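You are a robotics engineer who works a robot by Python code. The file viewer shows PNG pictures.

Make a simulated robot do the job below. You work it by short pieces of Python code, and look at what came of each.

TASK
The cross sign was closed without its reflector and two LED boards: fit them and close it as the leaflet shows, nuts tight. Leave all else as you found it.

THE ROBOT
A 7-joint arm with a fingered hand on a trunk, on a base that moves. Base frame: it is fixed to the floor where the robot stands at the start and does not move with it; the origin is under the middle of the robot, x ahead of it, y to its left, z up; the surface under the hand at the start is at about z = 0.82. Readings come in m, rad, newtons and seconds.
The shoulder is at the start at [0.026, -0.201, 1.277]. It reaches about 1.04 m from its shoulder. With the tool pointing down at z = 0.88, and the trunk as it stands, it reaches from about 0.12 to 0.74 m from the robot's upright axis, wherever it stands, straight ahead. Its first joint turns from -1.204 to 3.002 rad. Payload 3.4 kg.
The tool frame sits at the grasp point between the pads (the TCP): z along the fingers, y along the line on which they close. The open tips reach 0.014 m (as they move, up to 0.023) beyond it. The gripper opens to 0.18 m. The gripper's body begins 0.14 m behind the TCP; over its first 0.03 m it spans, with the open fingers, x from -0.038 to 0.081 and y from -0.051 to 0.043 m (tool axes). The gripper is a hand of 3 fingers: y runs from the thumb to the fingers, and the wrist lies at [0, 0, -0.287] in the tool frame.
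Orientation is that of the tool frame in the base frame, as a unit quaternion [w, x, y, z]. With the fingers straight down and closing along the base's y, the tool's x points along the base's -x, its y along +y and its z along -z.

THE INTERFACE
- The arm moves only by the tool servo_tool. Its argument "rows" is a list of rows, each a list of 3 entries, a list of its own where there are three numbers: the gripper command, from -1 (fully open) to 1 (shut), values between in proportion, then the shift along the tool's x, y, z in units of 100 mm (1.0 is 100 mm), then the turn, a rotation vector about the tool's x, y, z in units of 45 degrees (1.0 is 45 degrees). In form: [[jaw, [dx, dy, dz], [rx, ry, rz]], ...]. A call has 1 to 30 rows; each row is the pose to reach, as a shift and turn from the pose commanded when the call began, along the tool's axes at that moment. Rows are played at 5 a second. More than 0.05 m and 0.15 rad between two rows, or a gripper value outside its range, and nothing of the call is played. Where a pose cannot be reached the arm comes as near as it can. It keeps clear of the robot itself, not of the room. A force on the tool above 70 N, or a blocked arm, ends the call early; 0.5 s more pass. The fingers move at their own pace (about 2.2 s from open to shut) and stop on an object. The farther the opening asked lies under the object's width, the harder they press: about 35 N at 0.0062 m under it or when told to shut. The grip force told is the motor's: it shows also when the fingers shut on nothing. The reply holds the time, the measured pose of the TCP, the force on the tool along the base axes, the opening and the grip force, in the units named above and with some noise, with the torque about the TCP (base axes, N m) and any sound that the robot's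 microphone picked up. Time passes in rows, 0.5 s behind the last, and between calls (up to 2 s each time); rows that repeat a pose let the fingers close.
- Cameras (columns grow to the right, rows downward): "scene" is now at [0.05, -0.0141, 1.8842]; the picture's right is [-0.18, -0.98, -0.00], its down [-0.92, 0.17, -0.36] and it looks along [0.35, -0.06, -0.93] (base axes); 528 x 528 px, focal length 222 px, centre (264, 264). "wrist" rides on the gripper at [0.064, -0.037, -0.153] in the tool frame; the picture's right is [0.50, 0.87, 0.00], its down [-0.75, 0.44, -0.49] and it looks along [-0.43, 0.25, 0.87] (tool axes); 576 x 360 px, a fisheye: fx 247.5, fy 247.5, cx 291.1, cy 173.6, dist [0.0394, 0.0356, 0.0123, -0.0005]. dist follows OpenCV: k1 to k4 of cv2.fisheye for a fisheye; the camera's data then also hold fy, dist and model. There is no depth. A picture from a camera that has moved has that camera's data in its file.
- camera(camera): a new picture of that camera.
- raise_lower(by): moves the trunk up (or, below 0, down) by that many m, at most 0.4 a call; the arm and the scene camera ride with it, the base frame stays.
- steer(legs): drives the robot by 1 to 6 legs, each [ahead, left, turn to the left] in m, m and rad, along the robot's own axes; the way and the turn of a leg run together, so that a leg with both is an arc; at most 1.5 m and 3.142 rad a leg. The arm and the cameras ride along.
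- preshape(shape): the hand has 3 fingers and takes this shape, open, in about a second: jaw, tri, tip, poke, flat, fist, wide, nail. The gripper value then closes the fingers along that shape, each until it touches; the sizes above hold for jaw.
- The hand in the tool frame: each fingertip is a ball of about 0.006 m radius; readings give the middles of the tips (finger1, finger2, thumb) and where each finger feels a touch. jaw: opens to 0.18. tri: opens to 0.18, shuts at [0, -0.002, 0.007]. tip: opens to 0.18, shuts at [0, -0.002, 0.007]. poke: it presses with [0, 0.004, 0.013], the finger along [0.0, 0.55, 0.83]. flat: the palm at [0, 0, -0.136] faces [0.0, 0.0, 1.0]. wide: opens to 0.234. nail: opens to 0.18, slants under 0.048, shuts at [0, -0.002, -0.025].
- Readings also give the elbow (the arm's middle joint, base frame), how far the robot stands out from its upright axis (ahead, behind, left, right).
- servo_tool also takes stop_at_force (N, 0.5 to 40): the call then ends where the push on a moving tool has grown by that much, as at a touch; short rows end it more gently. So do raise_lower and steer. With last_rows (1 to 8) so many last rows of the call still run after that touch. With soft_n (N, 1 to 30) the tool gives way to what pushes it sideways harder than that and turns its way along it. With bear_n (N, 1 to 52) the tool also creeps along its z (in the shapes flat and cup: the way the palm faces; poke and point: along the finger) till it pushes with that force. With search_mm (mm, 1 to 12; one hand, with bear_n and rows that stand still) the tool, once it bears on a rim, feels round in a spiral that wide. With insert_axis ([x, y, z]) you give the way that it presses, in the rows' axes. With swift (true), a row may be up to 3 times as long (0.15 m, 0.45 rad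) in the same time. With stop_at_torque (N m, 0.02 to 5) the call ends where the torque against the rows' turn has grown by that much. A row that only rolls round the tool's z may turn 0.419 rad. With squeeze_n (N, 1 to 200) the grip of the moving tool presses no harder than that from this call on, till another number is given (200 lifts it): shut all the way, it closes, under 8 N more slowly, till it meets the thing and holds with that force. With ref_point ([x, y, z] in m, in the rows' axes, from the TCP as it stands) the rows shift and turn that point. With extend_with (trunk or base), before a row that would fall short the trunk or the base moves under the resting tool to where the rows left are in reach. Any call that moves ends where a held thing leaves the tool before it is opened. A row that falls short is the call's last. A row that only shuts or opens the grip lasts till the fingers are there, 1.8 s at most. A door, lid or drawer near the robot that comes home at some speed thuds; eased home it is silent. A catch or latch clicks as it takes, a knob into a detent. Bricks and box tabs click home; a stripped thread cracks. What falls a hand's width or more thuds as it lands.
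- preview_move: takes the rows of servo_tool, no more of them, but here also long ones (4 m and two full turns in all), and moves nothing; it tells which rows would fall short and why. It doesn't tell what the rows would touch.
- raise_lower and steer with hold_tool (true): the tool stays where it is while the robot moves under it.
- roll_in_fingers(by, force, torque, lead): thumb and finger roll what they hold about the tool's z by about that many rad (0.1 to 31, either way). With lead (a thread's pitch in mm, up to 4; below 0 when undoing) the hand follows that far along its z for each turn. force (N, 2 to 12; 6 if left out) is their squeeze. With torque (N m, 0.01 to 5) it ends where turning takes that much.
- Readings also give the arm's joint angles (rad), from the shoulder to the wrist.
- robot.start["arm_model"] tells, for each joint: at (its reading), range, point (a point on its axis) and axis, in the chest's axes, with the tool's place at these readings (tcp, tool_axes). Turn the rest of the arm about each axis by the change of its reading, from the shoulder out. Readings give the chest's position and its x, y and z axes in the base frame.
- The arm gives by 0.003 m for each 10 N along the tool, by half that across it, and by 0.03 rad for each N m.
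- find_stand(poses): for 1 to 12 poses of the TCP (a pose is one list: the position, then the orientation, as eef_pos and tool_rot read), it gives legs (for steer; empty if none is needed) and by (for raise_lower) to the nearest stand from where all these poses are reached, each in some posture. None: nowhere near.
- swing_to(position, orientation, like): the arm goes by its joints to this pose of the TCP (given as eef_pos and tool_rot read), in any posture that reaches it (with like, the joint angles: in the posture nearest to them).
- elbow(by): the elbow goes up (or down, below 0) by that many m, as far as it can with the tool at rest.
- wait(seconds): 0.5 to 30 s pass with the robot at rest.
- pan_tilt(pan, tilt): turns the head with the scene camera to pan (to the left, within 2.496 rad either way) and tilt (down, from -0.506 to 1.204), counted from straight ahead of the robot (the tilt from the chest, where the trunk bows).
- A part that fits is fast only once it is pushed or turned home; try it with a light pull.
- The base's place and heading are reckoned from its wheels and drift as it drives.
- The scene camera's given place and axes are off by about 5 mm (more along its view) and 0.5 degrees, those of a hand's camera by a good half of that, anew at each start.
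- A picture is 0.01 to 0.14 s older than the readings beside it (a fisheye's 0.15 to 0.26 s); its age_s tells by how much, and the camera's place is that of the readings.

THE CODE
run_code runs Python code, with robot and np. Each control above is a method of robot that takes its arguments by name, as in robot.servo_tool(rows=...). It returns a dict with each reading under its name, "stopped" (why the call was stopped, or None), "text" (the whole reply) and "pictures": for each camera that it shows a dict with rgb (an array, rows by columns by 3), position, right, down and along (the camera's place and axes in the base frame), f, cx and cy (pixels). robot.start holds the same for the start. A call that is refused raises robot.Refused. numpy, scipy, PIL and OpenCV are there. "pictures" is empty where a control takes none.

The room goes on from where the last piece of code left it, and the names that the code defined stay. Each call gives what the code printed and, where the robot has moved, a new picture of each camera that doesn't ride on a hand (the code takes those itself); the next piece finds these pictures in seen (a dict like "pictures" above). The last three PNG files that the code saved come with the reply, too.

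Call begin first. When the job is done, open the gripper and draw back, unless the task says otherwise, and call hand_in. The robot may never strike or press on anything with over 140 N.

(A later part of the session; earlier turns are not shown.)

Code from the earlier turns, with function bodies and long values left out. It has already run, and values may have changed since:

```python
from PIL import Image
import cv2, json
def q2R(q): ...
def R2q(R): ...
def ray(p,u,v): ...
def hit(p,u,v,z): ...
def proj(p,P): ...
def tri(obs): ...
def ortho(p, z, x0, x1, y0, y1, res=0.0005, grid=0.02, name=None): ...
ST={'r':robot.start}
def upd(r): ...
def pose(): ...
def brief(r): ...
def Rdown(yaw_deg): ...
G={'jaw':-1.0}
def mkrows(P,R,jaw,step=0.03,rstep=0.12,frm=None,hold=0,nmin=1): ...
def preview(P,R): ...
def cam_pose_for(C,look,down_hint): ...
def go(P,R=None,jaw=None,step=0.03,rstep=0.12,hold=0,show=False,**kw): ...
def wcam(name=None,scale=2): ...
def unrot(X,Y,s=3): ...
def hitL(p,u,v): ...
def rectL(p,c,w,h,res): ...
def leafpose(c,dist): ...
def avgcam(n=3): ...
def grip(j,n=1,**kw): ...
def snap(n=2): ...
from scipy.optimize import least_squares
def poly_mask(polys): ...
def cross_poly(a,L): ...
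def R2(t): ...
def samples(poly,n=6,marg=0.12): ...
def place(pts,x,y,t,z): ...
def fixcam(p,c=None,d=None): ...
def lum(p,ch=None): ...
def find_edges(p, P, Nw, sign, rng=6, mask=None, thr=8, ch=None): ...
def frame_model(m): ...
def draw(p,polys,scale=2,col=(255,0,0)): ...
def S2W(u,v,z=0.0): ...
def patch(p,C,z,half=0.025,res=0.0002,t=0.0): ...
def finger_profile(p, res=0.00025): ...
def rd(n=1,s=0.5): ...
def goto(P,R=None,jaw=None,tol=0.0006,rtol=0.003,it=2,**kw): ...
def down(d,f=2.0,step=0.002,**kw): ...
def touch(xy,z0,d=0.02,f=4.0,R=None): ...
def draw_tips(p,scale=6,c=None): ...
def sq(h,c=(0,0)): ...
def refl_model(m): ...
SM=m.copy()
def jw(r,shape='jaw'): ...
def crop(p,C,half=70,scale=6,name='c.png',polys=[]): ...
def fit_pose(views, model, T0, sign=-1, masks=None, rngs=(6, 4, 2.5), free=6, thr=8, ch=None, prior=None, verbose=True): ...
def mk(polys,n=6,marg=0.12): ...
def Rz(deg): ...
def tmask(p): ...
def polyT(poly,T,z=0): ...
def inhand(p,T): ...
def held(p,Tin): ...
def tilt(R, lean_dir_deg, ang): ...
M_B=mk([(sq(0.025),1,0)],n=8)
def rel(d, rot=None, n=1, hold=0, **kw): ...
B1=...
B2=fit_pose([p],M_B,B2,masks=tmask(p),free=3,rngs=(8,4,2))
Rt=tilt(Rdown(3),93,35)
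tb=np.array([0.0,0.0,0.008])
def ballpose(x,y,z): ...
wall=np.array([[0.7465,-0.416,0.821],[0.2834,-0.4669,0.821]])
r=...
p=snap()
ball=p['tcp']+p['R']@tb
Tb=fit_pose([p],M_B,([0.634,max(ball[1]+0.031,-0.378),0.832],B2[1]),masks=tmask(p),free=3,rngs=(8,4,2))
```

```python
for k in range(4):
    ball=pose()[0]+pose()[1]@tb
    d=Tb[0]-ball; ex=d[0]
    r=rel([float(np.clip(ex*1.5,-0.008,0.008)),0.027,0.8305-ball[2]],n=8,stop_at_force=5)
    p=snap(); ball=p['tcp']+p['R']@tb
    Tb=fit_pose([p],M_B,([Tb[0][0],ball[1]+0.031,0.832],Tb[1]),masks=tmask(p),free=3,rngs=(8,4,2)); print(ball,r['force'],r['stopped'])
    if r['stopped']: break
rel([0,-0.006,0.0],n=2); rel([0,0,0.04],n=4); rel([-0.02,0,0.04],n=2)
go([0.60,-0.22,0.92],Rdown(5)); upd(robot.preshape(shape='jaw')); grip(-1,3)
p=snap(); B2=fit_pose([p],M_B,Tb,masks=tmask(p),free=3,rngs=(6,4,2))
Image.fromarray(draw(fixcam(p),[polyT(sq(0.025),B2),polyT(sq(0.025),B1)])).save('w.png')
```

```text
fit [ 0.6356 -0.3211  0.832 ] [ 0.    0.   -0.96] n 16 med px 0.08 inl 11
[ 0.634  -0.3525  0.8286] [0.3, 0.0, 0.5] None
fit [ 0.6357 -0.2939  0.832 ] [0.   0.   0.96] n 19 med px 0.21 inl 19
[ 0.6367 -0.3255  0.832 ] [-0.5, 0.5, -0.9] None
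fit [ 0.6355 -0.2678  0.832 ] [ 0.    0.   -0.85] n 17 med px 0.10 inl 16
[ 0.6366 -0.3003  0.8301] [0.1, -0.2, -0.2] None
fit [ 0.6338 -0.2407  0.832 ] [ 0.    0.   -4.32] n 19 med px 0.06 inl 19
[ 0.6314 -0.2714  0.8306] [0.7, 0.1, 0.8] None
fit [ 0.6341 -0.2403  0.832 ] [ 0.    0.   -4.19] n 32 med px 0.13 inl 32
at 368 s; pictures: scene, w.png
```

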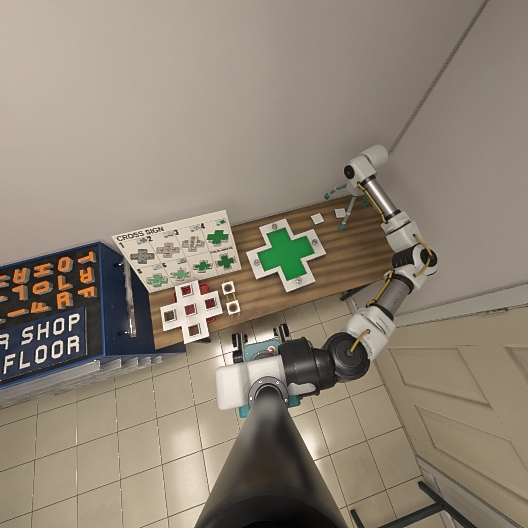

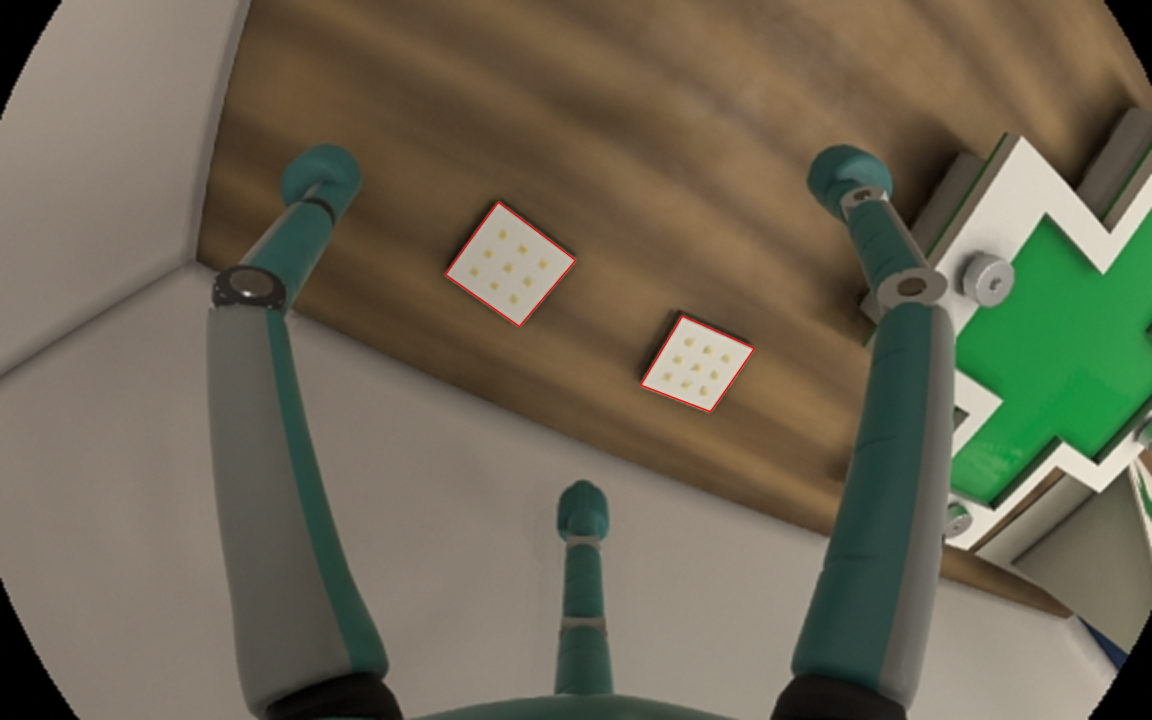

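```python
def dense(poly,n=20): return np.vstack([np.linspace(poly[i],poly[(i+1)%len(poly)],n,endpoint=False) for i in range(len(poly))])
CP=cross_poly(0.0671,0.167)
signP=(dense(CP)@R2(SM[2]).T+SM[:2])
def sd(poly,pts):
    c=(poly*1000).astype(np.float32).reshape(-1,1,2)
    return min(-cv2.pointPolygonTest(c,(float(q[0]*1000),float(q[1]*1000)),True) for q in pts)/1000
sub=signP[(signP[:,1]<0.06)][::2]
best=[]
for yaw in range(-5,90,5):
    for x in np.arange(0.31,0.44,0.01):
        for y in np.arange(-0.30,-0.19,0.005):
            P=CP@R2(np.radians(yaw)).T+[x,y]
            cw=np.min(P[:,1]-(-0.419+0.11*(P[:,0]-0.7465)))*0.994
            if cw<0.012: continue
            cs=sd(P,sub); cb=sd(P,[B1[0][:2],B2[0][:2]])-0.05
            ce=x-(0.2834-0.102*(y+0.467))
            best.append((min(cw,cs,cb,(ce-0.06)),yaw,x,y,cw,cs,cb,ce))
best.sort(reverse=True)
for b in best[:12]: print(np.round(b,3))
```

```text
[ 0.038 20.     0.36  -0.24   0.042  0.038  0.044  0.1  ]
[ 0.037 20.     0.36  -0.245  0.037  0.04   0.045  0.099]
[ 0.036 20.     0.36  -0.235  0.047  0.036  0.044  0.1  ]
[ 0.036 25.     0.36  -0.245  0.036  0.036  0.044  0.099]
[ 0.034 25.     0.37  -0.245  0.034  0.037  0.034  0.109]
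[ 0.034 20.     0.36  -0.23   0.052  0.034  0.044  0.101]
[ 0.032 25.     0.37  -0.24   0.039  0.032  0.035  0.11 ]
[ 0.032 20.     0.36  -0.25   0.032  0.041  0.045  0.099]
[ 0.031 15.     0.35  -0.22   0.066  0.031  0.055  0.092]
[ 0.031 15.     0.35  -0.225  0.061  0.033  0.056  0.091]
[ 0.031 20.     0.37  -0.25   0.031  0.032  0.036  0.109]
[ 0.031 20.     0.35  -0.23   0.053  0.032  0.054  0.091]
at 368 s; pictures: none, as the robot has not moved
```

```python
go([0.50,-0.08,0.95],Rdown(0))
r=upd(robot.raise_lower(by=0.17,hold_tool=True)); print(brief(r),r['chest position'],r['trunk travel left (down, up)'])
M_F=mk([(cross_poly(SM[4],SM[5]),1,0),(cross_poly(SM[6],SM[7]),-1,0)])
TS=(np.array([SM[0],SM[1],SM[3]]),Rz(np.degrees(SM[2])))
upd(robot.preshape(shape='tip')); grip(jw(0.026),3)
RS=0.141
NUT={'R':(0,-RS),'B':(RS,0),'L':(0,RS),'F':(-RS,0)}
def nutpos(k,T=None):
    T=TS if T is None else T
    return T[0]+T[1]@np.array([NUT[k][0],NUT[k][1],0])
def circ(r,n=24): a=np.linspace(0,2*np.pi,n,endpoint=False); return np.c_[r*np.cos(a),r*np.sin(a)]
c=nutpos('R'); R=Rdown(60)
goto([c[0],c[1],0.915],R); p=snap()
T=fit_pose([p],M_F,TS,masks=tmask(p),free=4)
T=fit_pose([p],M_F,TS,masks=tmask(p),free=6)
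c=nutpos('R',T); print(c,p['tcp'])
crop(p,c,polys=[polyT(circ(0.0125),(c,np.eye(3)),0.014),polyT(circ(0.003),(c,np.eye(3)),0.014),polyT(circ(0.0125),(c,np.eye(3)),0.0)])
Image.fromarray(draw(fixcam(p),[polyT(CP,T),polyT(cross_poly(SM[6],SM[7]),T)])).save('w.png')
```

```text
clock 373.4 | eef_pos [0.4987, -0.081, 0.9488] | tool_rot [-0.002, 0.0, 1.0, 0.001] | force [-0.3, -0.5, 0.6] | ft_torque [0.02, 0.02, 0.0] | width 0.18 | gripper_force 0.0 | stopped None [-0.0251, 0.2663, 1.3522] [-0.456, 0.086]
fit [0.4554 0.0859 0.8755] [0.   0.   9.98] n 98 med px 0.10 inl 94
fit [0.4554 0.0857 0.8756] [-0.2  -0.07  9.94] n 99 med px 0.07 inl 94
[ 0.4797 -0.0532  0.8761] [ 0.4801 -0.0528  0.9139]
at 384 s; pictures: scene, c.png, w.png
```

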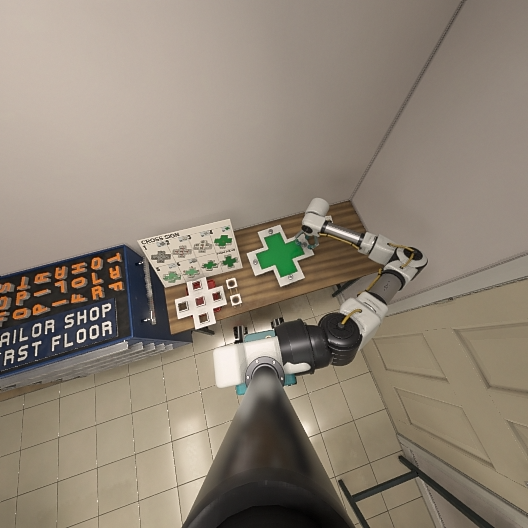

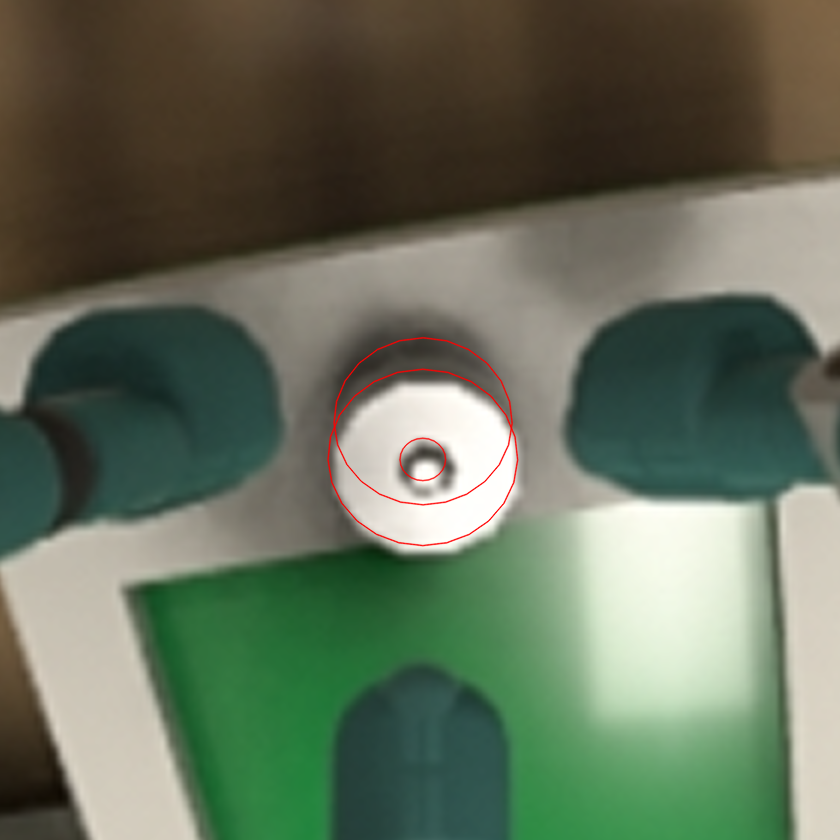

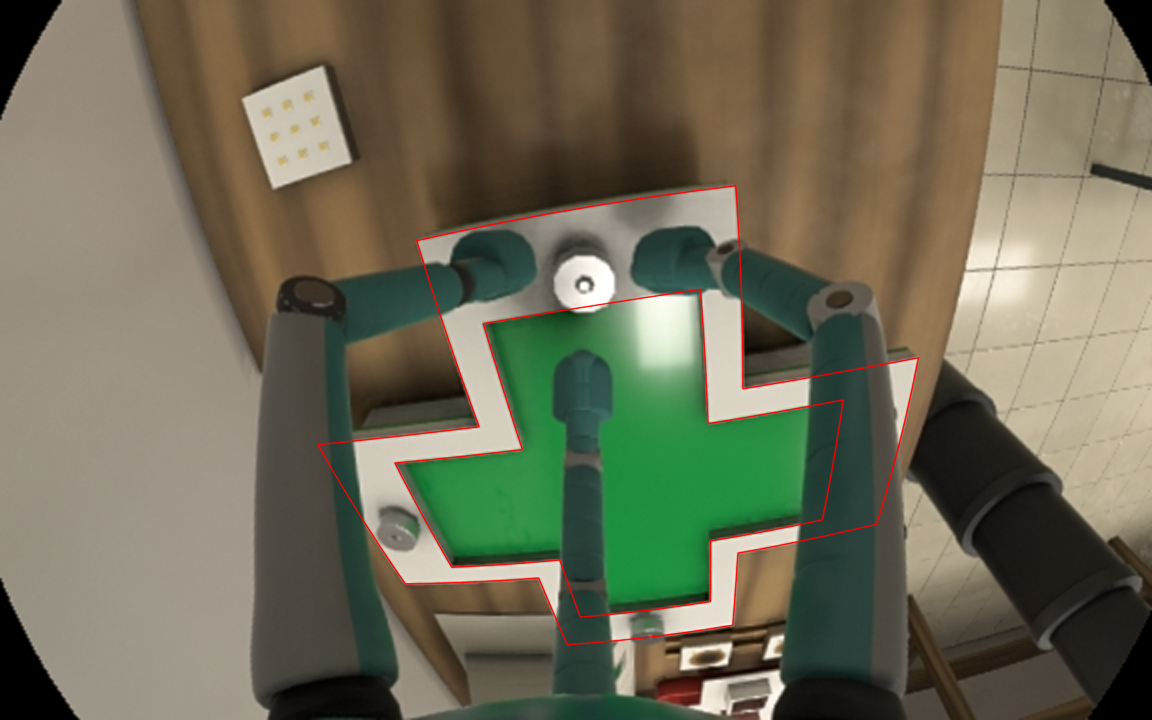

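```python
RS=0.140; NUT={'R':(0,-RS),'B':(RS,0),'L':(0,RS),'F':(-RS,0)}
TS=fit_pose([p],M_F,TS,masks=tmask(p),free=4)
c=nutpos('R',T)
goto([c[0],c[1],0.898],R); r=down(0.014,3.0,0.001); print(brief(r))
rel([0,0,0.0018]); r=grip(1.0,4,squeeze_n=30); print(brief(r),r['fingertips'],r.get('touch'))
def roll(a,n=1,dz=0.0,**kw):
    rows=[[G['jaw'],[0,0,dz*10*i/n],[0,0,a*i/n/(np.pi/4)]] for i in range(1,n+1)]
    return upd(robot.servo_tool(rows=rows,**kw))
def yawof(R): return np.degrees(np.arctan2(-R[0,1],R[1,1]))
for k in range(8):
    r=roll(-0.06 if k<5 else -0.2,2); print(round(yawof(pose()[1]),1),r['force'],r['ft_torque'],r['width'])
p=snap(); T=fit_pose([p],M_F,TS,masks=tmask(p),free=4); crop(p,c)
print(ST['r']['text'])
```

```text
fit [0.4554 0.0859 0.8755] [0.   0.   9.98] n 98 med px 0.10 inl 94
clock 392.2 | eef_pos [0.4789, -0.0523, 0.8881] | tool_rot [0.0, -0.503, 0.864, -0.001] | force [0.0, 0.0, 2.2] | ft_torque [0.01, 0.06, -0.03] | width 0.0406 | gripper_force 0.1 | stopped stopped in row 13: the force on the tool changed by as much as was asked; the commanded pose now lies on the row's line, as far along as the tool got
clock 394.7 | eef_pos [0.4799, -0.0516, 0.8896] | tool_rot [0.0, -0.503, 0.864, -0.001] | force [2.3, 0.6, 0.8] | ft_torque [0.01, 0.05, 0.06] | width 0.0234 | gripper_force 21.0 | stopped None [[0.0142, 0.0092, 0.0071], [-0.0137, 0.0056, 0.0062], [0.0002, -0.0158, 0.0051]] [[0.0111, 0.0063, 0.0068], [-0.0101, 0.0056, 0.0062], [0.0009, -0.0117, 0.005]]
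63.6 [2.3, 1.9, -0.4] [0.05, 0.05, -0.01] 0.0238
66.9 [2.4, 1.3, 0.4] [0.01, 0.07, -0.03] 0.0238
70.4 [3.0, 1.1, 0.7] [-0.01, 0.05, -0.03] 0.0238
73.7 [3.8, 2.8, 0.2] [0.0, 0.06, 0.01] 0.0238
77.3 [3.1, 3.3, -0.1] [-0.02, 0.06, -0.04] 0.0237
88.7 [1.4, 4.1, -0.1] [-0.01, 0.05, -0.08] 0.0237
100.2 [1.6, 4.0, 0.5] [0.0, 0.04, -0.05] 0.0235
111.8 [-0.2, 3.6, 0.8] [0.01, 0.02, -0.1] 0.0231
fit [0.4556 0.0857 0.8746] [ 0.    0.   10.02] n 100 med px 0.15 inl 96
clock: 402.0
eef_pos: [0.478, -0.0507, 0.8886]
tool_rot: [-0.001, 0.828, -0.561, 0.0]
force: [0.1, 3.9, -0.5]
mean force: [0.36, 3.9, -0.06]
ft_torque: [0.0, 0.0, -0.05]
width: 0.0226
gripper_force: 30.2
shape: tip
fingertips: [[0.0139, 0.0071, 0.0066], [-0.0115, 0.0079, 0.0058], [-0.0002, -0.0146, 0.0062]]
touch: [[0.012, 0.0075, 0.0074], [-0.0093, 0.0058, 0.0062], [0.0021, -0.0116, 0.006]]
joint angles: [1.136, 1.073, -1.492, 1.941, 1.257, -1.361, -2.634]
elbow: [0.1793, -0.2537, 1.2636]
trunk travel left (down, up): [-0.456, 0.087]
robot x, y, heading: [-0.0308, 0.2715, -0.003]
stands out: [0.591, 0.273, 0.26, 0.604]
chest position: [-0.0252, 0.2661, 1.3499]
chest axes: [[1.0, -0.0039, -0.0068], [0.004, 1.0, 0.0043], [0.0068, -0.0043, 1.0]]
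head pan, tilt: [-0.183, 1.201]
at 402 s; pictures: scene, c.png
```

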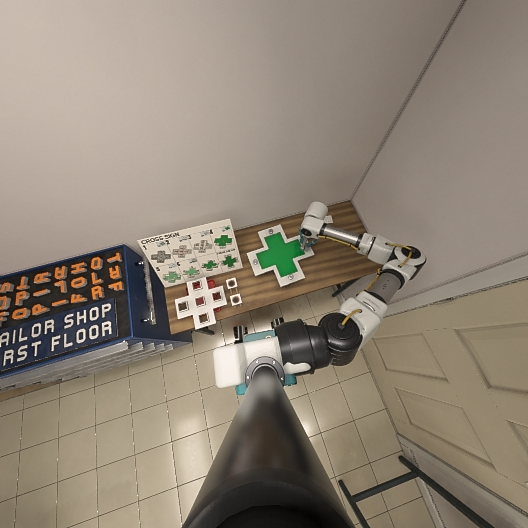

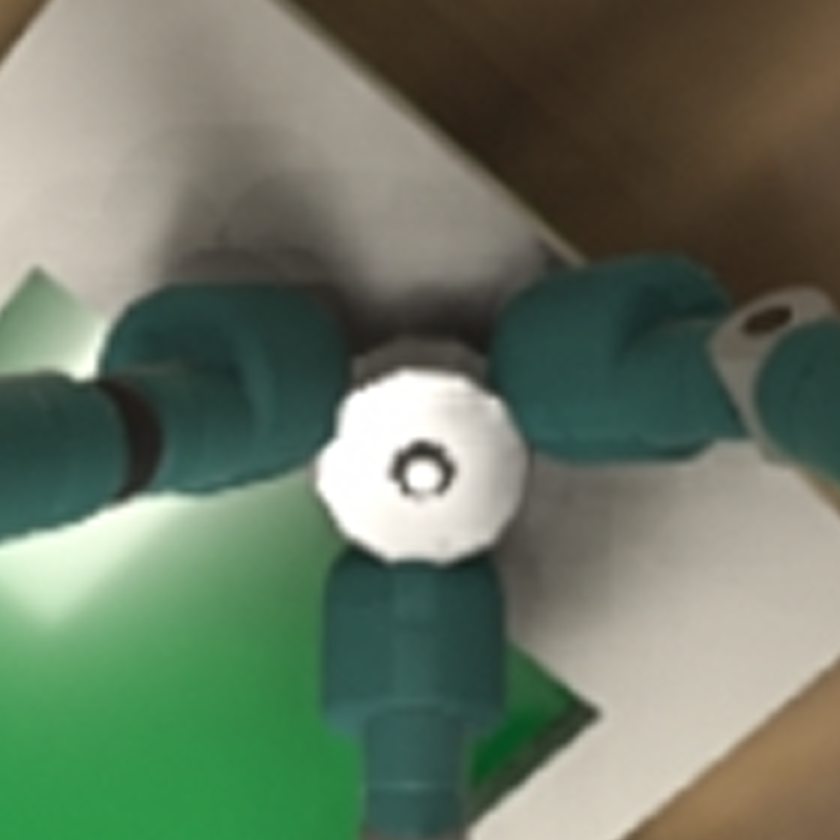

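```python
grip(jw(0.023),2); goto([c[0],c[1],0.8897],Rdown(60),rstep=0.14)
pA=snap()
r=upd(robot.roll_in_fingers(by=-12.5,force=8,lead=-1.0)); print(r['text'])
pB=snap()
Image.fromarray(np.hstack([crop(v,c+[0,0,0.014],name=None,half=50,scale=8,polys=[polyT(circ(0.012),(c,np.eye(3)),0.014)]) for v in (pA,pB)])).save('c.png')
```

```text
clock: 470.1
eef_pos: [0.4791, -0.052, 0.8908]
tool_rot: [0.0, -0.464, 0.886, -0.001]
force: [-0.5, 0.1, -0.7]
mean force: [0.17, -0.01, -0.24]
ft_torque: [0.0, -0.01, 0.02]
width: 0.0295
gripper_force: 0.0
shape: tip
fingertips: [[0.0188, 0.0119, 0.0088], [-0.0194, 0.011, 0.0082], [0.0004, -0.0219, 0.0079]]
joint angles: [0.815, 1.011, -1.079, 1.93, 1.15, -1.545, -1.714]
elbow: [0.167, -0.2419, 1.2062]
trunk travel left (down, up): [-0.457, 0.086]
robot x, y, heading: [-0.0308, 0.2715, -0.003]
stands out: [0.576, 0.273, 0.26, 0.6]
chest position: [-0.0255, 0.2663, 1.3506]
chest axes: [[1.0, -0.0039, -0.0063], [0.004, 1.0, 0.0051], [0.0063, -0.0051, 1.0]]
head pan, tilt: [-0.183, 1.201]
fingers rolled: -12.497
strokes: 5
at 471 s; pictures: scene, c.png
```

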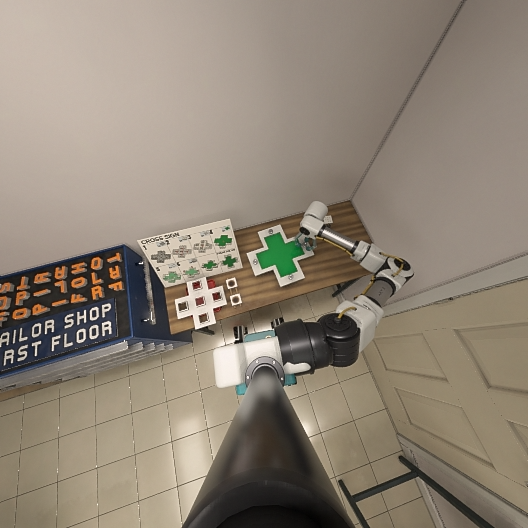

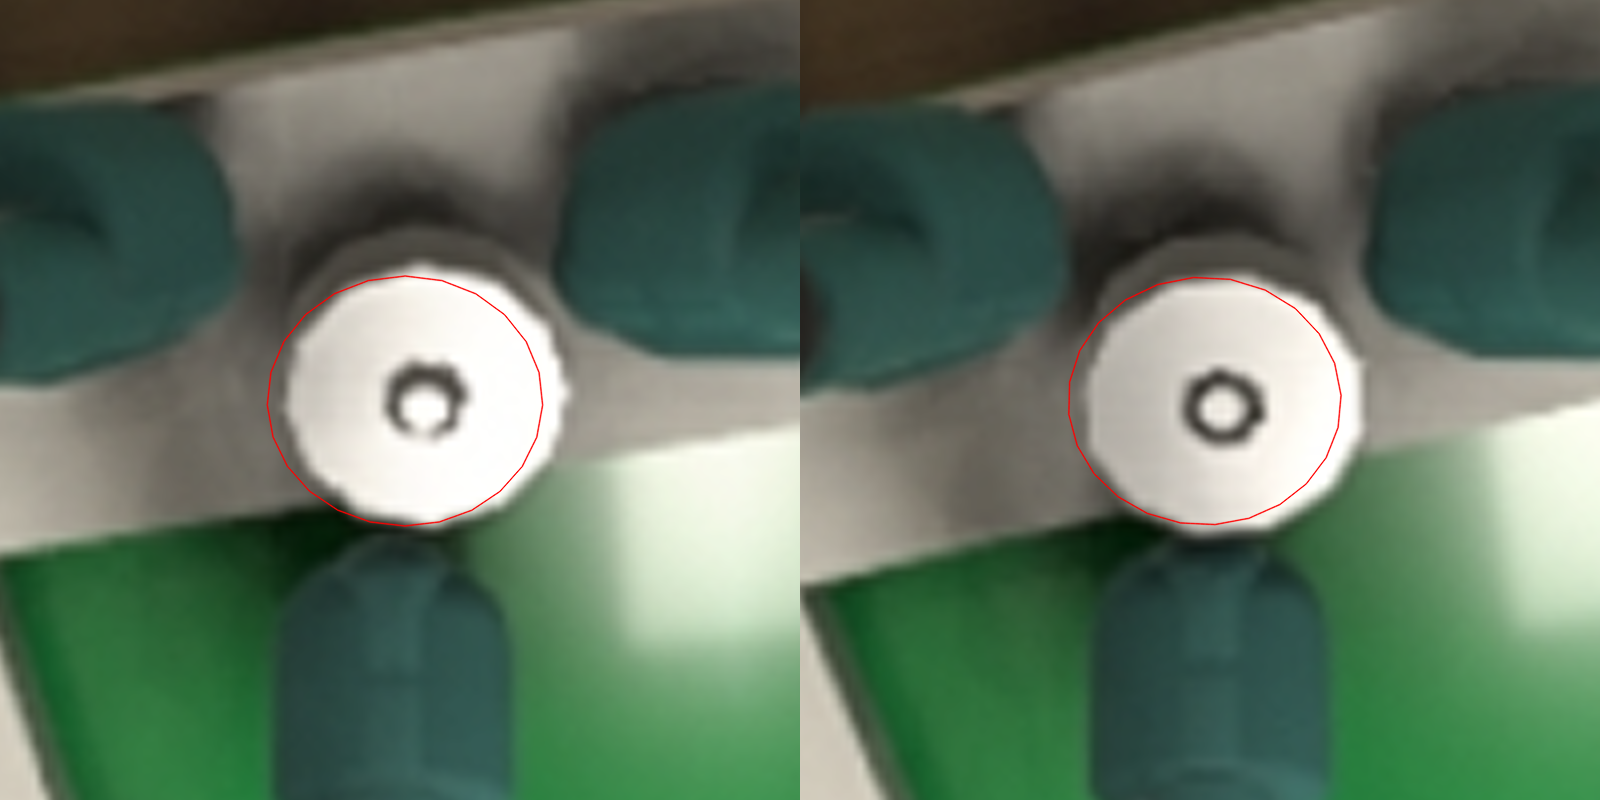

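```python
import time
T=fit_pose([pB],M_F,TS,masks=tmask(pB),free=4)
rel([-0.0012,0.0004,0.0],n=1)
t0=time.time(); r=upd(robot.roll_in_fingers(by=-31,force=8,lead=-1.0)); print(time.time()-t0); print(r['text'])
pC=snap(); T=fit_pose([pC],M_F,TS,masks=tmask(pC),free=4)
Image.fromarray(np.hstack([crop(v,c+[0,0,0.014],name=None,half=50,scale=8,polys=[polyT(circ(0.012),(c,np.eye(3)),0.014)]) for v in (pB,pC)])).save('c.png')
```

```text
fit [0.454  0.0854 0.8747] [ 0.    0.   10.05] n 95 med px 0.09 inl 90
77.24837183952332
clock: 558.9
eef_pos: [0.4788, -0.0561, 0.8949]
tool_rot: [0.008, 0.679, 0.735, -0.006]
force: [0.3, 0.4, -0.7]
mean force: [-1.71, -2.36, 0.09]
ft_torque: [-0.01, -0.03, 0.02]
width: 0.0076
gripper_force: 35.0
shape: tip
fingertips: [[0.0039, -0.0146, -0.0013], [0.0323, 0.0046, -0.0099], [-0.0001, -0.0081, 0.0041]]
joint angles: [0.536, 0.843, -0.663, 1.925, 0.969, -1.787, 0.627]
elbow: [0.1471, -0.205, 1.1324]
trunk travel left (down, up): [-0.457, 0.086]
robot x, y, heading: [-0.0306, 0.2713, -0.003]
stands out: [0.56, 0.274, 0.26, 0.568]
chest position: [-0.0255, 0.266, 1.3507]
chest axes: [[1.0, -0.0037, -0.0061], [0.0038, 1.0, 0.0052], [0.0061, -0.0052, 1.0]]
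head pan, tilt: [-0.183, 1.201]
fingers rolled: -14.259
strokes: 8
stopped: the grip shut on nothing
fit [0.4568 0.0941 0.8795] [ 0.    0.   11.38] n 48 med px 0.21 inl 44
at 559 s; pictures: scene, c.png
```

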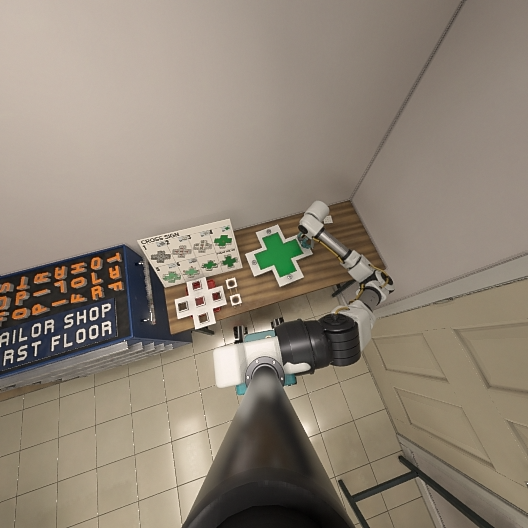

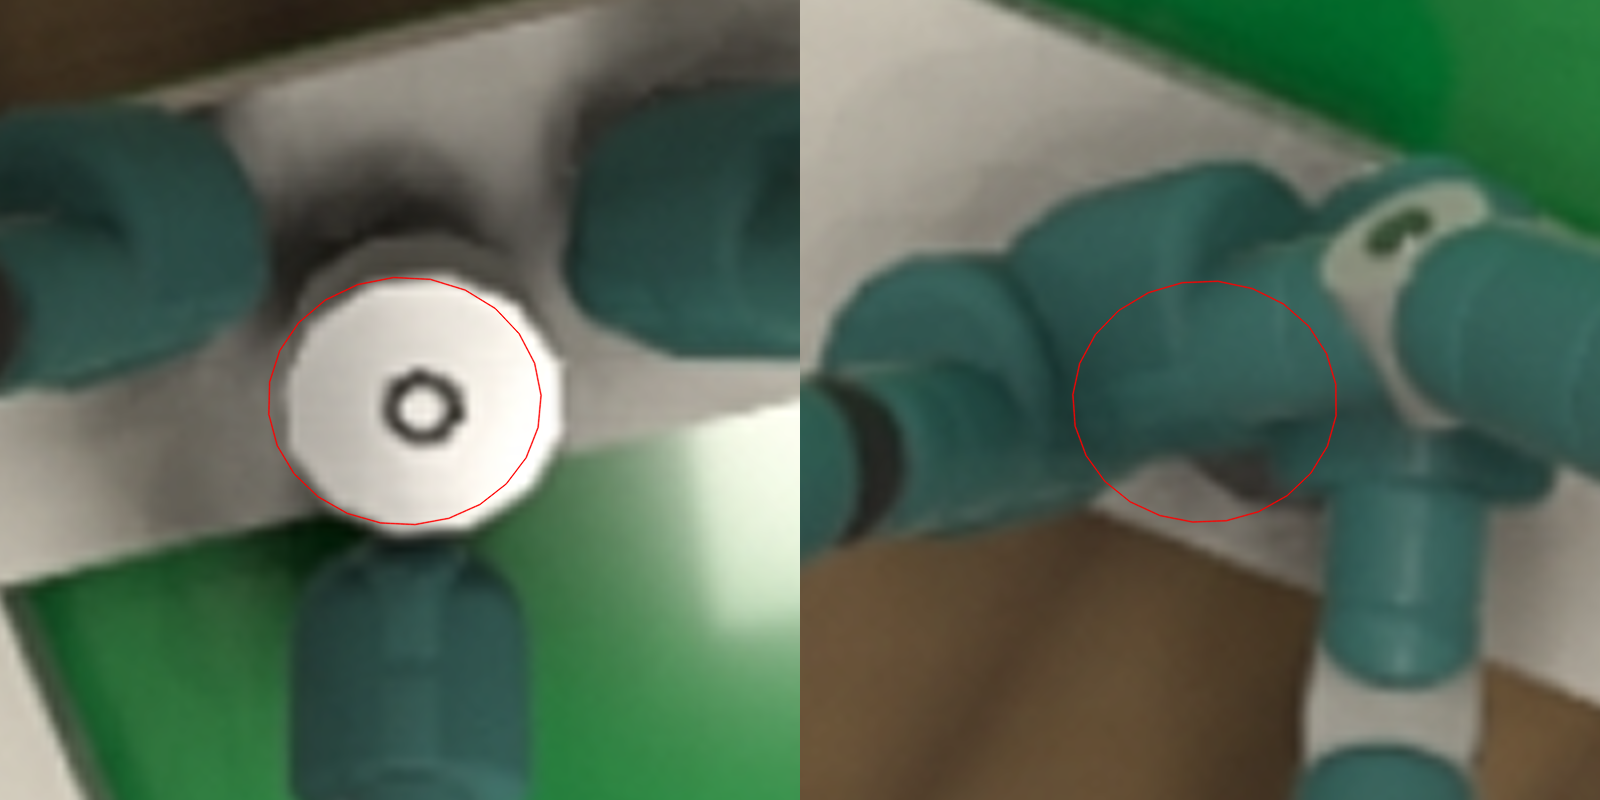

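```python
Image.fromarray(pC['rgb']).resize((1152,720),Image.LANCZOS).save('w0.png')
r=rel([0,0,0.006],n=3); print(brief(r),r['fingertips'])
r=grip(jw(0.03),4); print(brief(r),r['fingertips'])
r=rel([0,0,0.02],n=4); p=snap(); print(brief(ST['r']),ST['r']['fingertips'])
T=fit_pose([p],M_F,T,masks=tmask(p),free=4,rngs=(10,6,4,2.5))
T6=fit_pose([p],M_F,T,masks=tmask(p),free=6)
Image.fromarray(draw(fixcam(p),[polyT(CP,T),polyT(cross_poly(SM[6],SM[7]),T)])).save('w.png')
c=nutpos('R',T); crop(p,c+[0,0,0.014],half=50,scale=8,polys=[polyT(circ(0.012),(c,np.eye(3)),0.014)])
```

```text
clock 560.7 | eef_pos [0.4782, -0.0593, 0.9056] | tool_rot [0.007, 0.676, 0.737, -0.003] | force [-4.6, -3.7, 10.7] | ft_torque [0.25, -0.11, 0.07] | width 0.0375 | gripper_force 0.0 | stopped None [[0.023, 0.0161, 0.007], [-0.0204, 0.0119, 0.0065], [0.0, -0.0225, 0.0068]]
clock 561.8 | eef_pos [0.4789, -0.0582, 0.8993] | tool_rot [0.007, 0.677, 0.736, -0.004] | force [0.4, -0.4, 0.3] | ft_torque [0.01, -0.05, -0.01] | width 0.0482 | gripper_force 0.0 | stopped None [[0.0269, 0.0167, 0.0081], [-0.0262, 0.0151, 0.0076], [0.0, -0.0297, 0.007]]
clock 563.5 | eef_pos [0.478, -0.0585, 0.92] | tool_rot [0.007, 0.677, 0.736, -0.004] | force [0.2, -0.7, -0.1] | ft_torque [0.01, -0.03, 0.01] | width 0.0479 | gripper_force 0.2 | stopped None [[0.0268, 0.0143, 0.0069], [-0.0262, 0.0151, 0.0076], [0.0, -0.0297, 0.007]]
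fit [0.4565 0.0927 0.875 ] [ 0.    0.   11.31] n 53 med px 0.08 inl 49
fit [0.4564 0.0926 0.8752] [ 0.16  0.04 11.35] n 53 med px 0.07 inl 49
at 564 s; pictures: scene, w0.png, w.png, c.png
```

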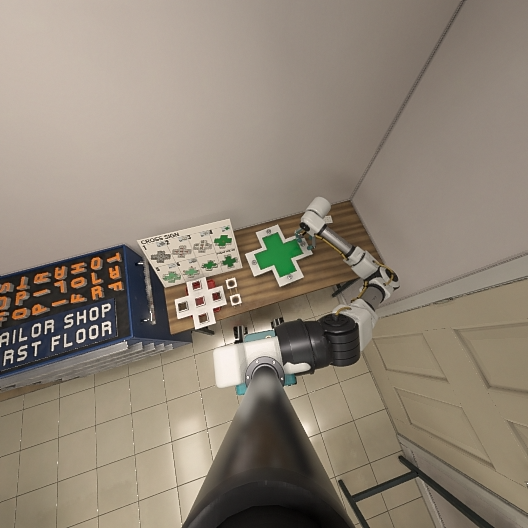

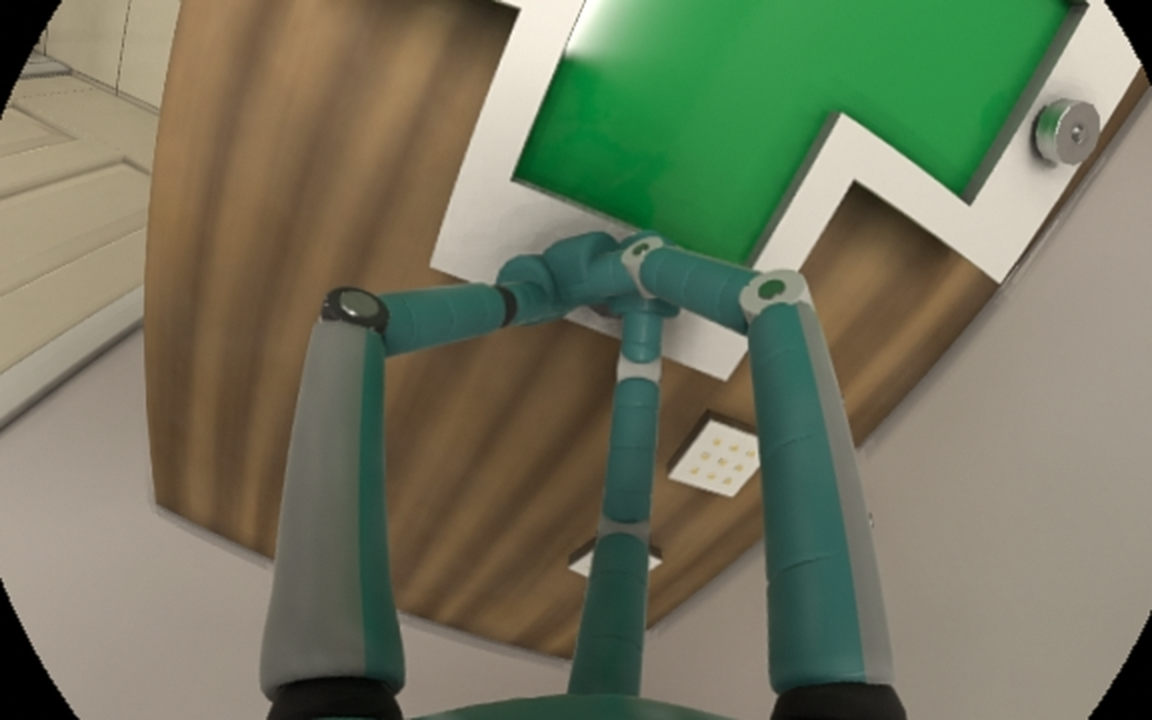

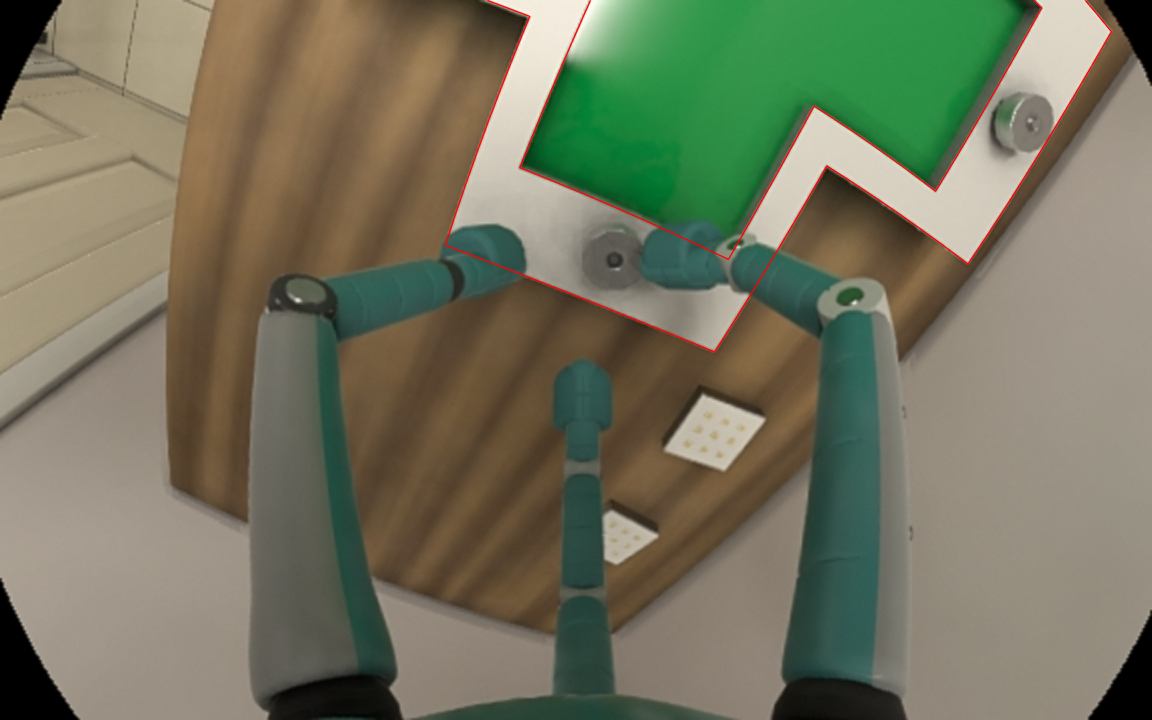

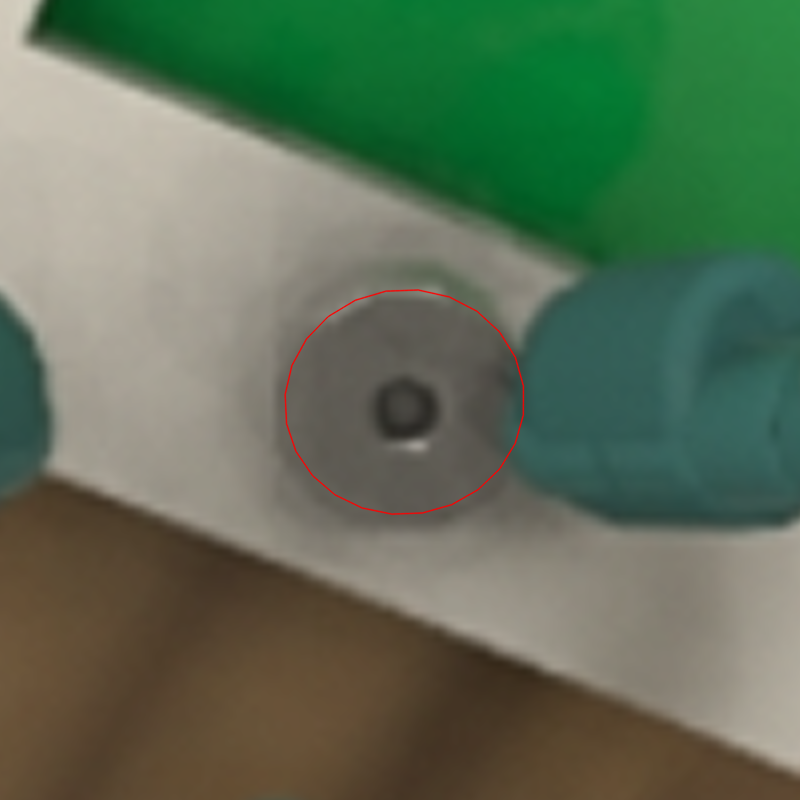

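```python
TS=T
AM=robot.start['arm_model']
def yawof(R): return np.degrees(np.arctan2(-R[0,1],R[1,1]))
def j7(): return ST['r']['joint angles'][6]
def rollto(j,dz=0.0,**kw):
    a=j-j7(); n=int(np.ceil(abs(a)/0.40))
    return roll(a,max(n,1),dz,**kw)
def upright(): return Rdown(yawof(pose()[1]))
def locate(model=None,n=1):
    global TS
    p=snap(n); T=fit_pose([p],M_F,TS,masks=tmask(p),free=4,rngs=(6,3,2),verbose=False); TS=T; return p
def tipcenter():
    t=np.array(ST['r']['fingertips'])[:,:2]
    s=least_squares(lambda z:np.linalg.norm(t-z[:2],axis=1)-z[2],[0,0,0.016]); return s.x
ZF=0.8878   # TCP height with the tips on the frame's top
def stroke_undo(k,h,jhi=2.3,jlo=-2.5,sq=8,test=True):
    # h: how far the nut stands above the frame; returns (turned, free)
    rollto(jhi)
    p=locate(); c=nutpos(k); tgt=np.array([c[0],c[1],ZF+0.0015+h])
    go(tgt,upright()); r=rd(1)
    e=tgt-pose()[0]
    if np.linalg.norm(e)>0.0009: rel(e*0.8)
    r=grip(1.0,3,squeeze_n=sq); tc=tipcenter(); f0=r['force']
    if not(0.018<r['width']<0.028): print('odd grip',brief(r),r['fingertips']); return 0,None
    y0=j7(); r=rollto(jlo,dz=-(y0-jlo)/(2*np.pi)*0.001,stop_at_torque=0.4); turned=y0-j7(); r2=rd(1)
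    msg='%s h %.1f off %s f0 %s turned %.2f f %s tz %.2f w %.4f ahead %.3f elb %.2f T %s %.1f'%(k,h*1000,(tc*1000).round(1),f0,turned,r2['force'],r2['ft_torque'][2],r2['width'],r2['stands out'][0],r2['elbow'][2],TS[0].round(4),np.degrees(np.arctan2(TS[1][1,0],TS[1][0,0])))
    free=False
    if test:
        z0=pose()[0][2]; r=rel([0,0,0.005],n=5,stop_at_force=2.5); free=not r['stopped']; msg+=' pull %.1f %s'%((r['eef_pos'][2]-z0)*1000,r['force'][2])
    print(msg,'FREE' if free else '')
    if not free: grip(jw(0.0235),2)
    return turned,free
c=nutpos('R'); H={'R':0.003,'B':0,'L':0,'F':0}
goto([c[0],c[1],0.915],Rdown(-85),jaw=jw(0.0235)); goto([c[0],c[1],ZF+0.0015+H['R']],Rdown(-85),stop_at_force=3,step=0.005)
t0=time.time()
for i in range(3):
    a,free=stroke_undo('R',H['R']); H['R']+=a/(2*np.pi)*0.001
    if free or free is None: break
print(time.time()-t0)
p=locate(); c=nutpos('R'); crop(p,c+[0,0,0.014],half=50,scale=8,polys=[polyT(circ(0.012),(c,np.eye(3)),0.014+H['R'])])
```

```text
R h 3.0 off [-0.2 -0.7 16.8] f0 [-1.1, 1.1, -0.3] turned 4.60 f [-0.5, 3.1, -0.6] tz -0.01 w 0.0226 ahead 0.586 elb 1.22 T [0.4556 0.0917 0.8733] 11.5 pull 3.3 -1.0 FREE
11.761855602264404
at 585 s; pictures: scene, c.png
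```

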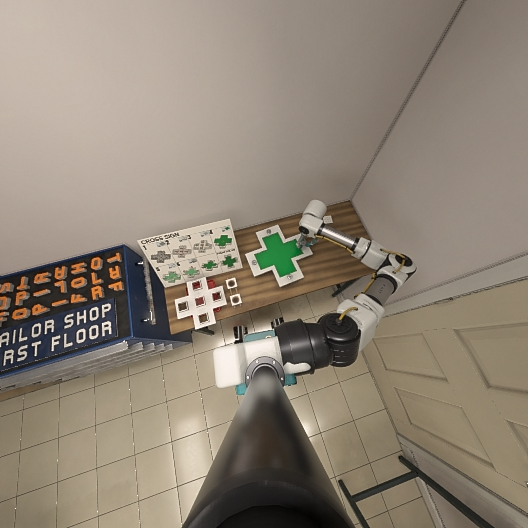

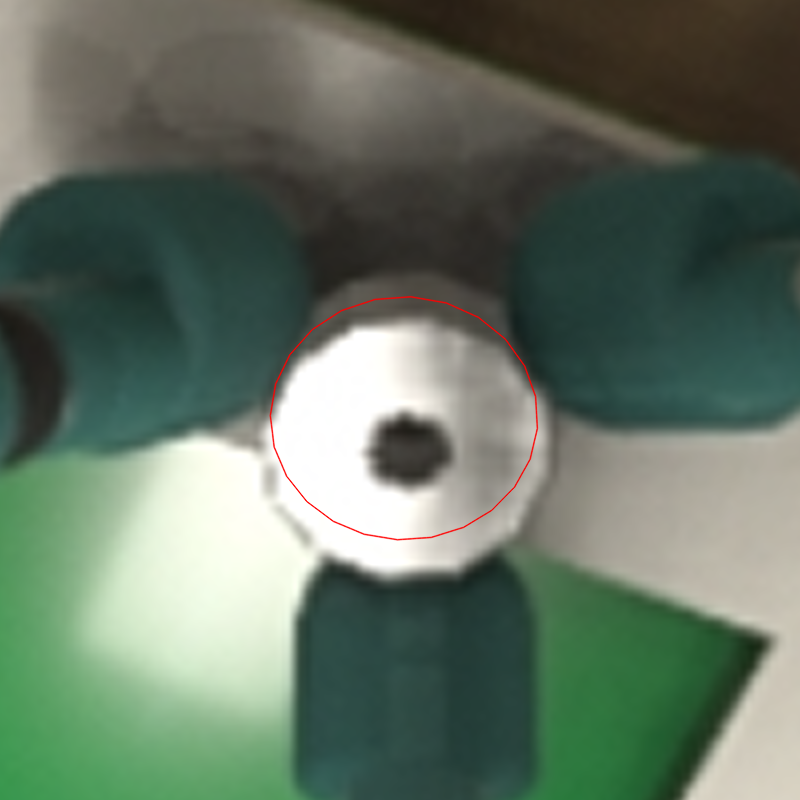

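```python
r=rel([0,0,0.016],n=8,stop_at_force=3); print(brief(r),r.get('touch'))
if not r['stopped']:
    r=rel([0,0,0.01],n=2); r=rel([0.0,-0.03,0.0],n=3)
p=locate(); c=nutpos('R'); print(TS[0]); crop(p,c+[0,0,0.014],half=70,scale=7)
```

```text
clock 586.7 | eef_pos [0.4838, -0.0451, 0.9123] | tool_rot [-0.001, 0.723, -0.69, 0.0] | force [-0.8, 0.3, -0.1] | ft_torque [0.03, 0.0, -0.02] | width 0.0227 | gripper_force 5.8 | stopped None [[0.0111, 0.0057, 0.0065], [-0.0098, 0.0073, 0.007], [0.0012, -0.0127, 0.0068]]
[0.4566 0.0922 0.8745]
at 589 s; pictures: scene, c.png
```

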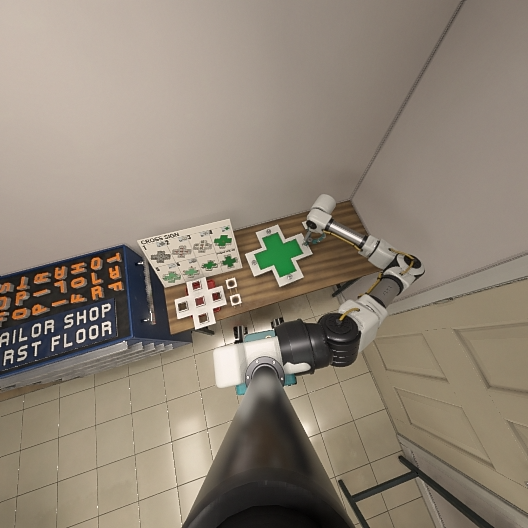

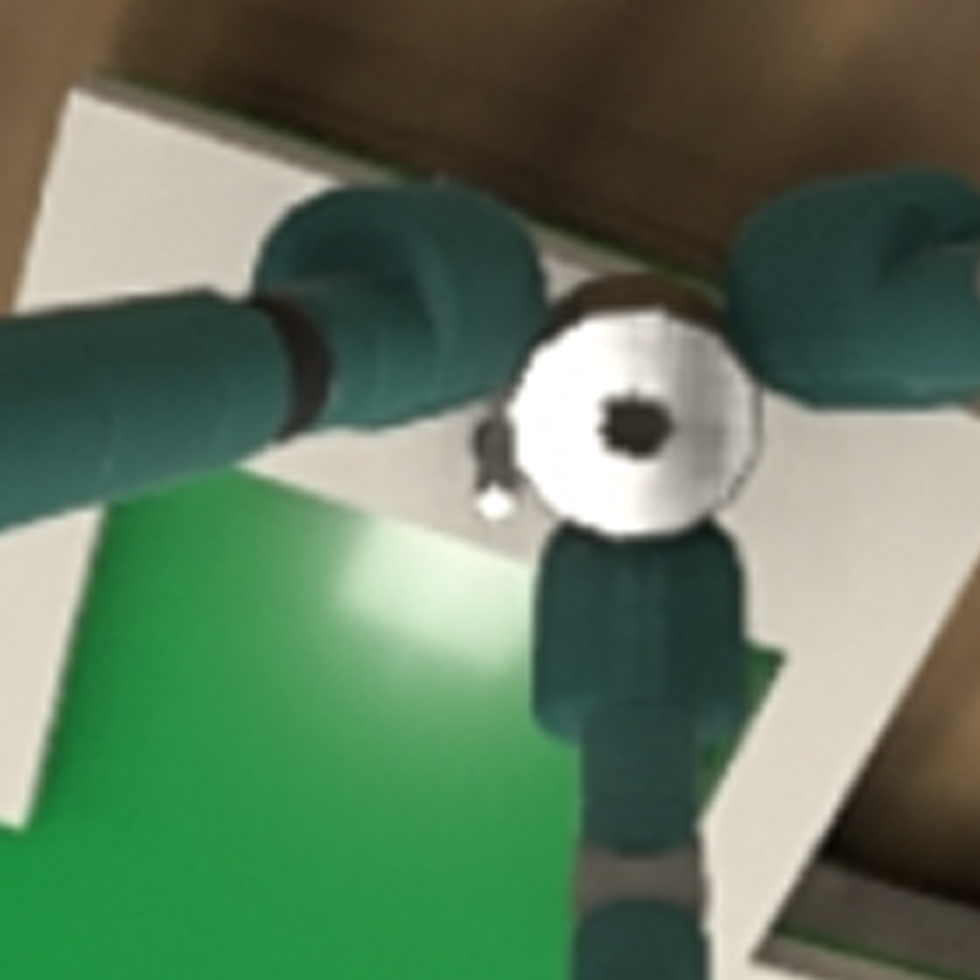

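```python
PK=(np.array([0.362,-0.24,0.821]),Rz(18))
SPOT={'R':(0,-0.09),'B':(0.095,0),'L':(0,0.095),'F':(-0.068,0)}
def spot(k): return PK[0]+PK[1]@np.array([SPOT[k][0],SPOT[k][1],0])
NUTAT={}
def park_nut(k,via=[]):
    p0,_=pose()
    go([p0[0],p0[1],0.935],upright(),step=0.012)
    rollto(0.0)
    for v in via: go([v[0],v[1],0.935],step=0.03)
    s=spot(k); yaw=-45
    r=go([s[0],s[1],0.925],Rdown(yaw),step=0.03,rstep=0.14); print('right',r['stands out'],r['elbow'])
    go([s[0],s[1],0.85],Rdown(yaw),step=0.015); r=down(0.02,2.5,0.001); print(brief(r))
    if not r['stopped']: return False
    NUTAT[k]=pose()[0].copy()
    grip(jw(0.026),2); rel([0,0,0.03],n=4); p=snap(1); crop(p,s+[0,0,0.014],half=90,scale=4,name='nut_%s.png'%k); rel([0,0,0.07],n=3); return True
for k in SPOT: print(k,spot(k))
print(preview(spot('R')+[0,0,0.02],Rdown(-45)))
```

```text
R [ 0.3898 -0.3256  0.821 ]
B [ 0.4524 -0.2106  0.821 ]
L [ 0.3326 -0.1496  0.821 ]
F [ 0.2973 -0.261   0.821 ]
every row is in reach
fingertips at the last pose, as now bent (base frame): [[0.385, -0.31, 0.834], [0.405, -0.329, 0.834], [0.377, -0.338, 0.834]]
at 589 s; pictures: scene
```

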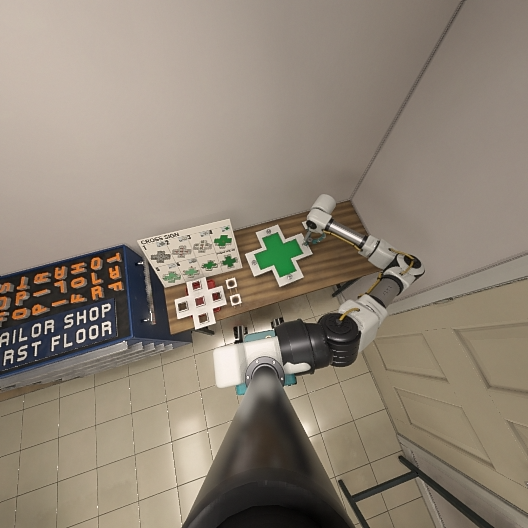

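```python
print(park_nut('R'))
```

```text
right [0.49, 0.273, 0.26, 0.657] [0.0323, -0.3133, 1.3199]
clock 600.1 | eef_pos [0.3895, -0.3236, 0.8351] | tool_rot [0.001, 0.383, 0.924, -0.002] | force [-0.9, -0.2, -1.2] | ft_torque [0.02, -0.01, 0.0] | width 0.0217 | gripper_force 7.1 | stopped stopped in row 19: the force on the tool changed by as much as was asked; the commanded pose now lies on the row's line, as far along as the tool got
True
at 605 s; pictures: scene, nut_R.png
```

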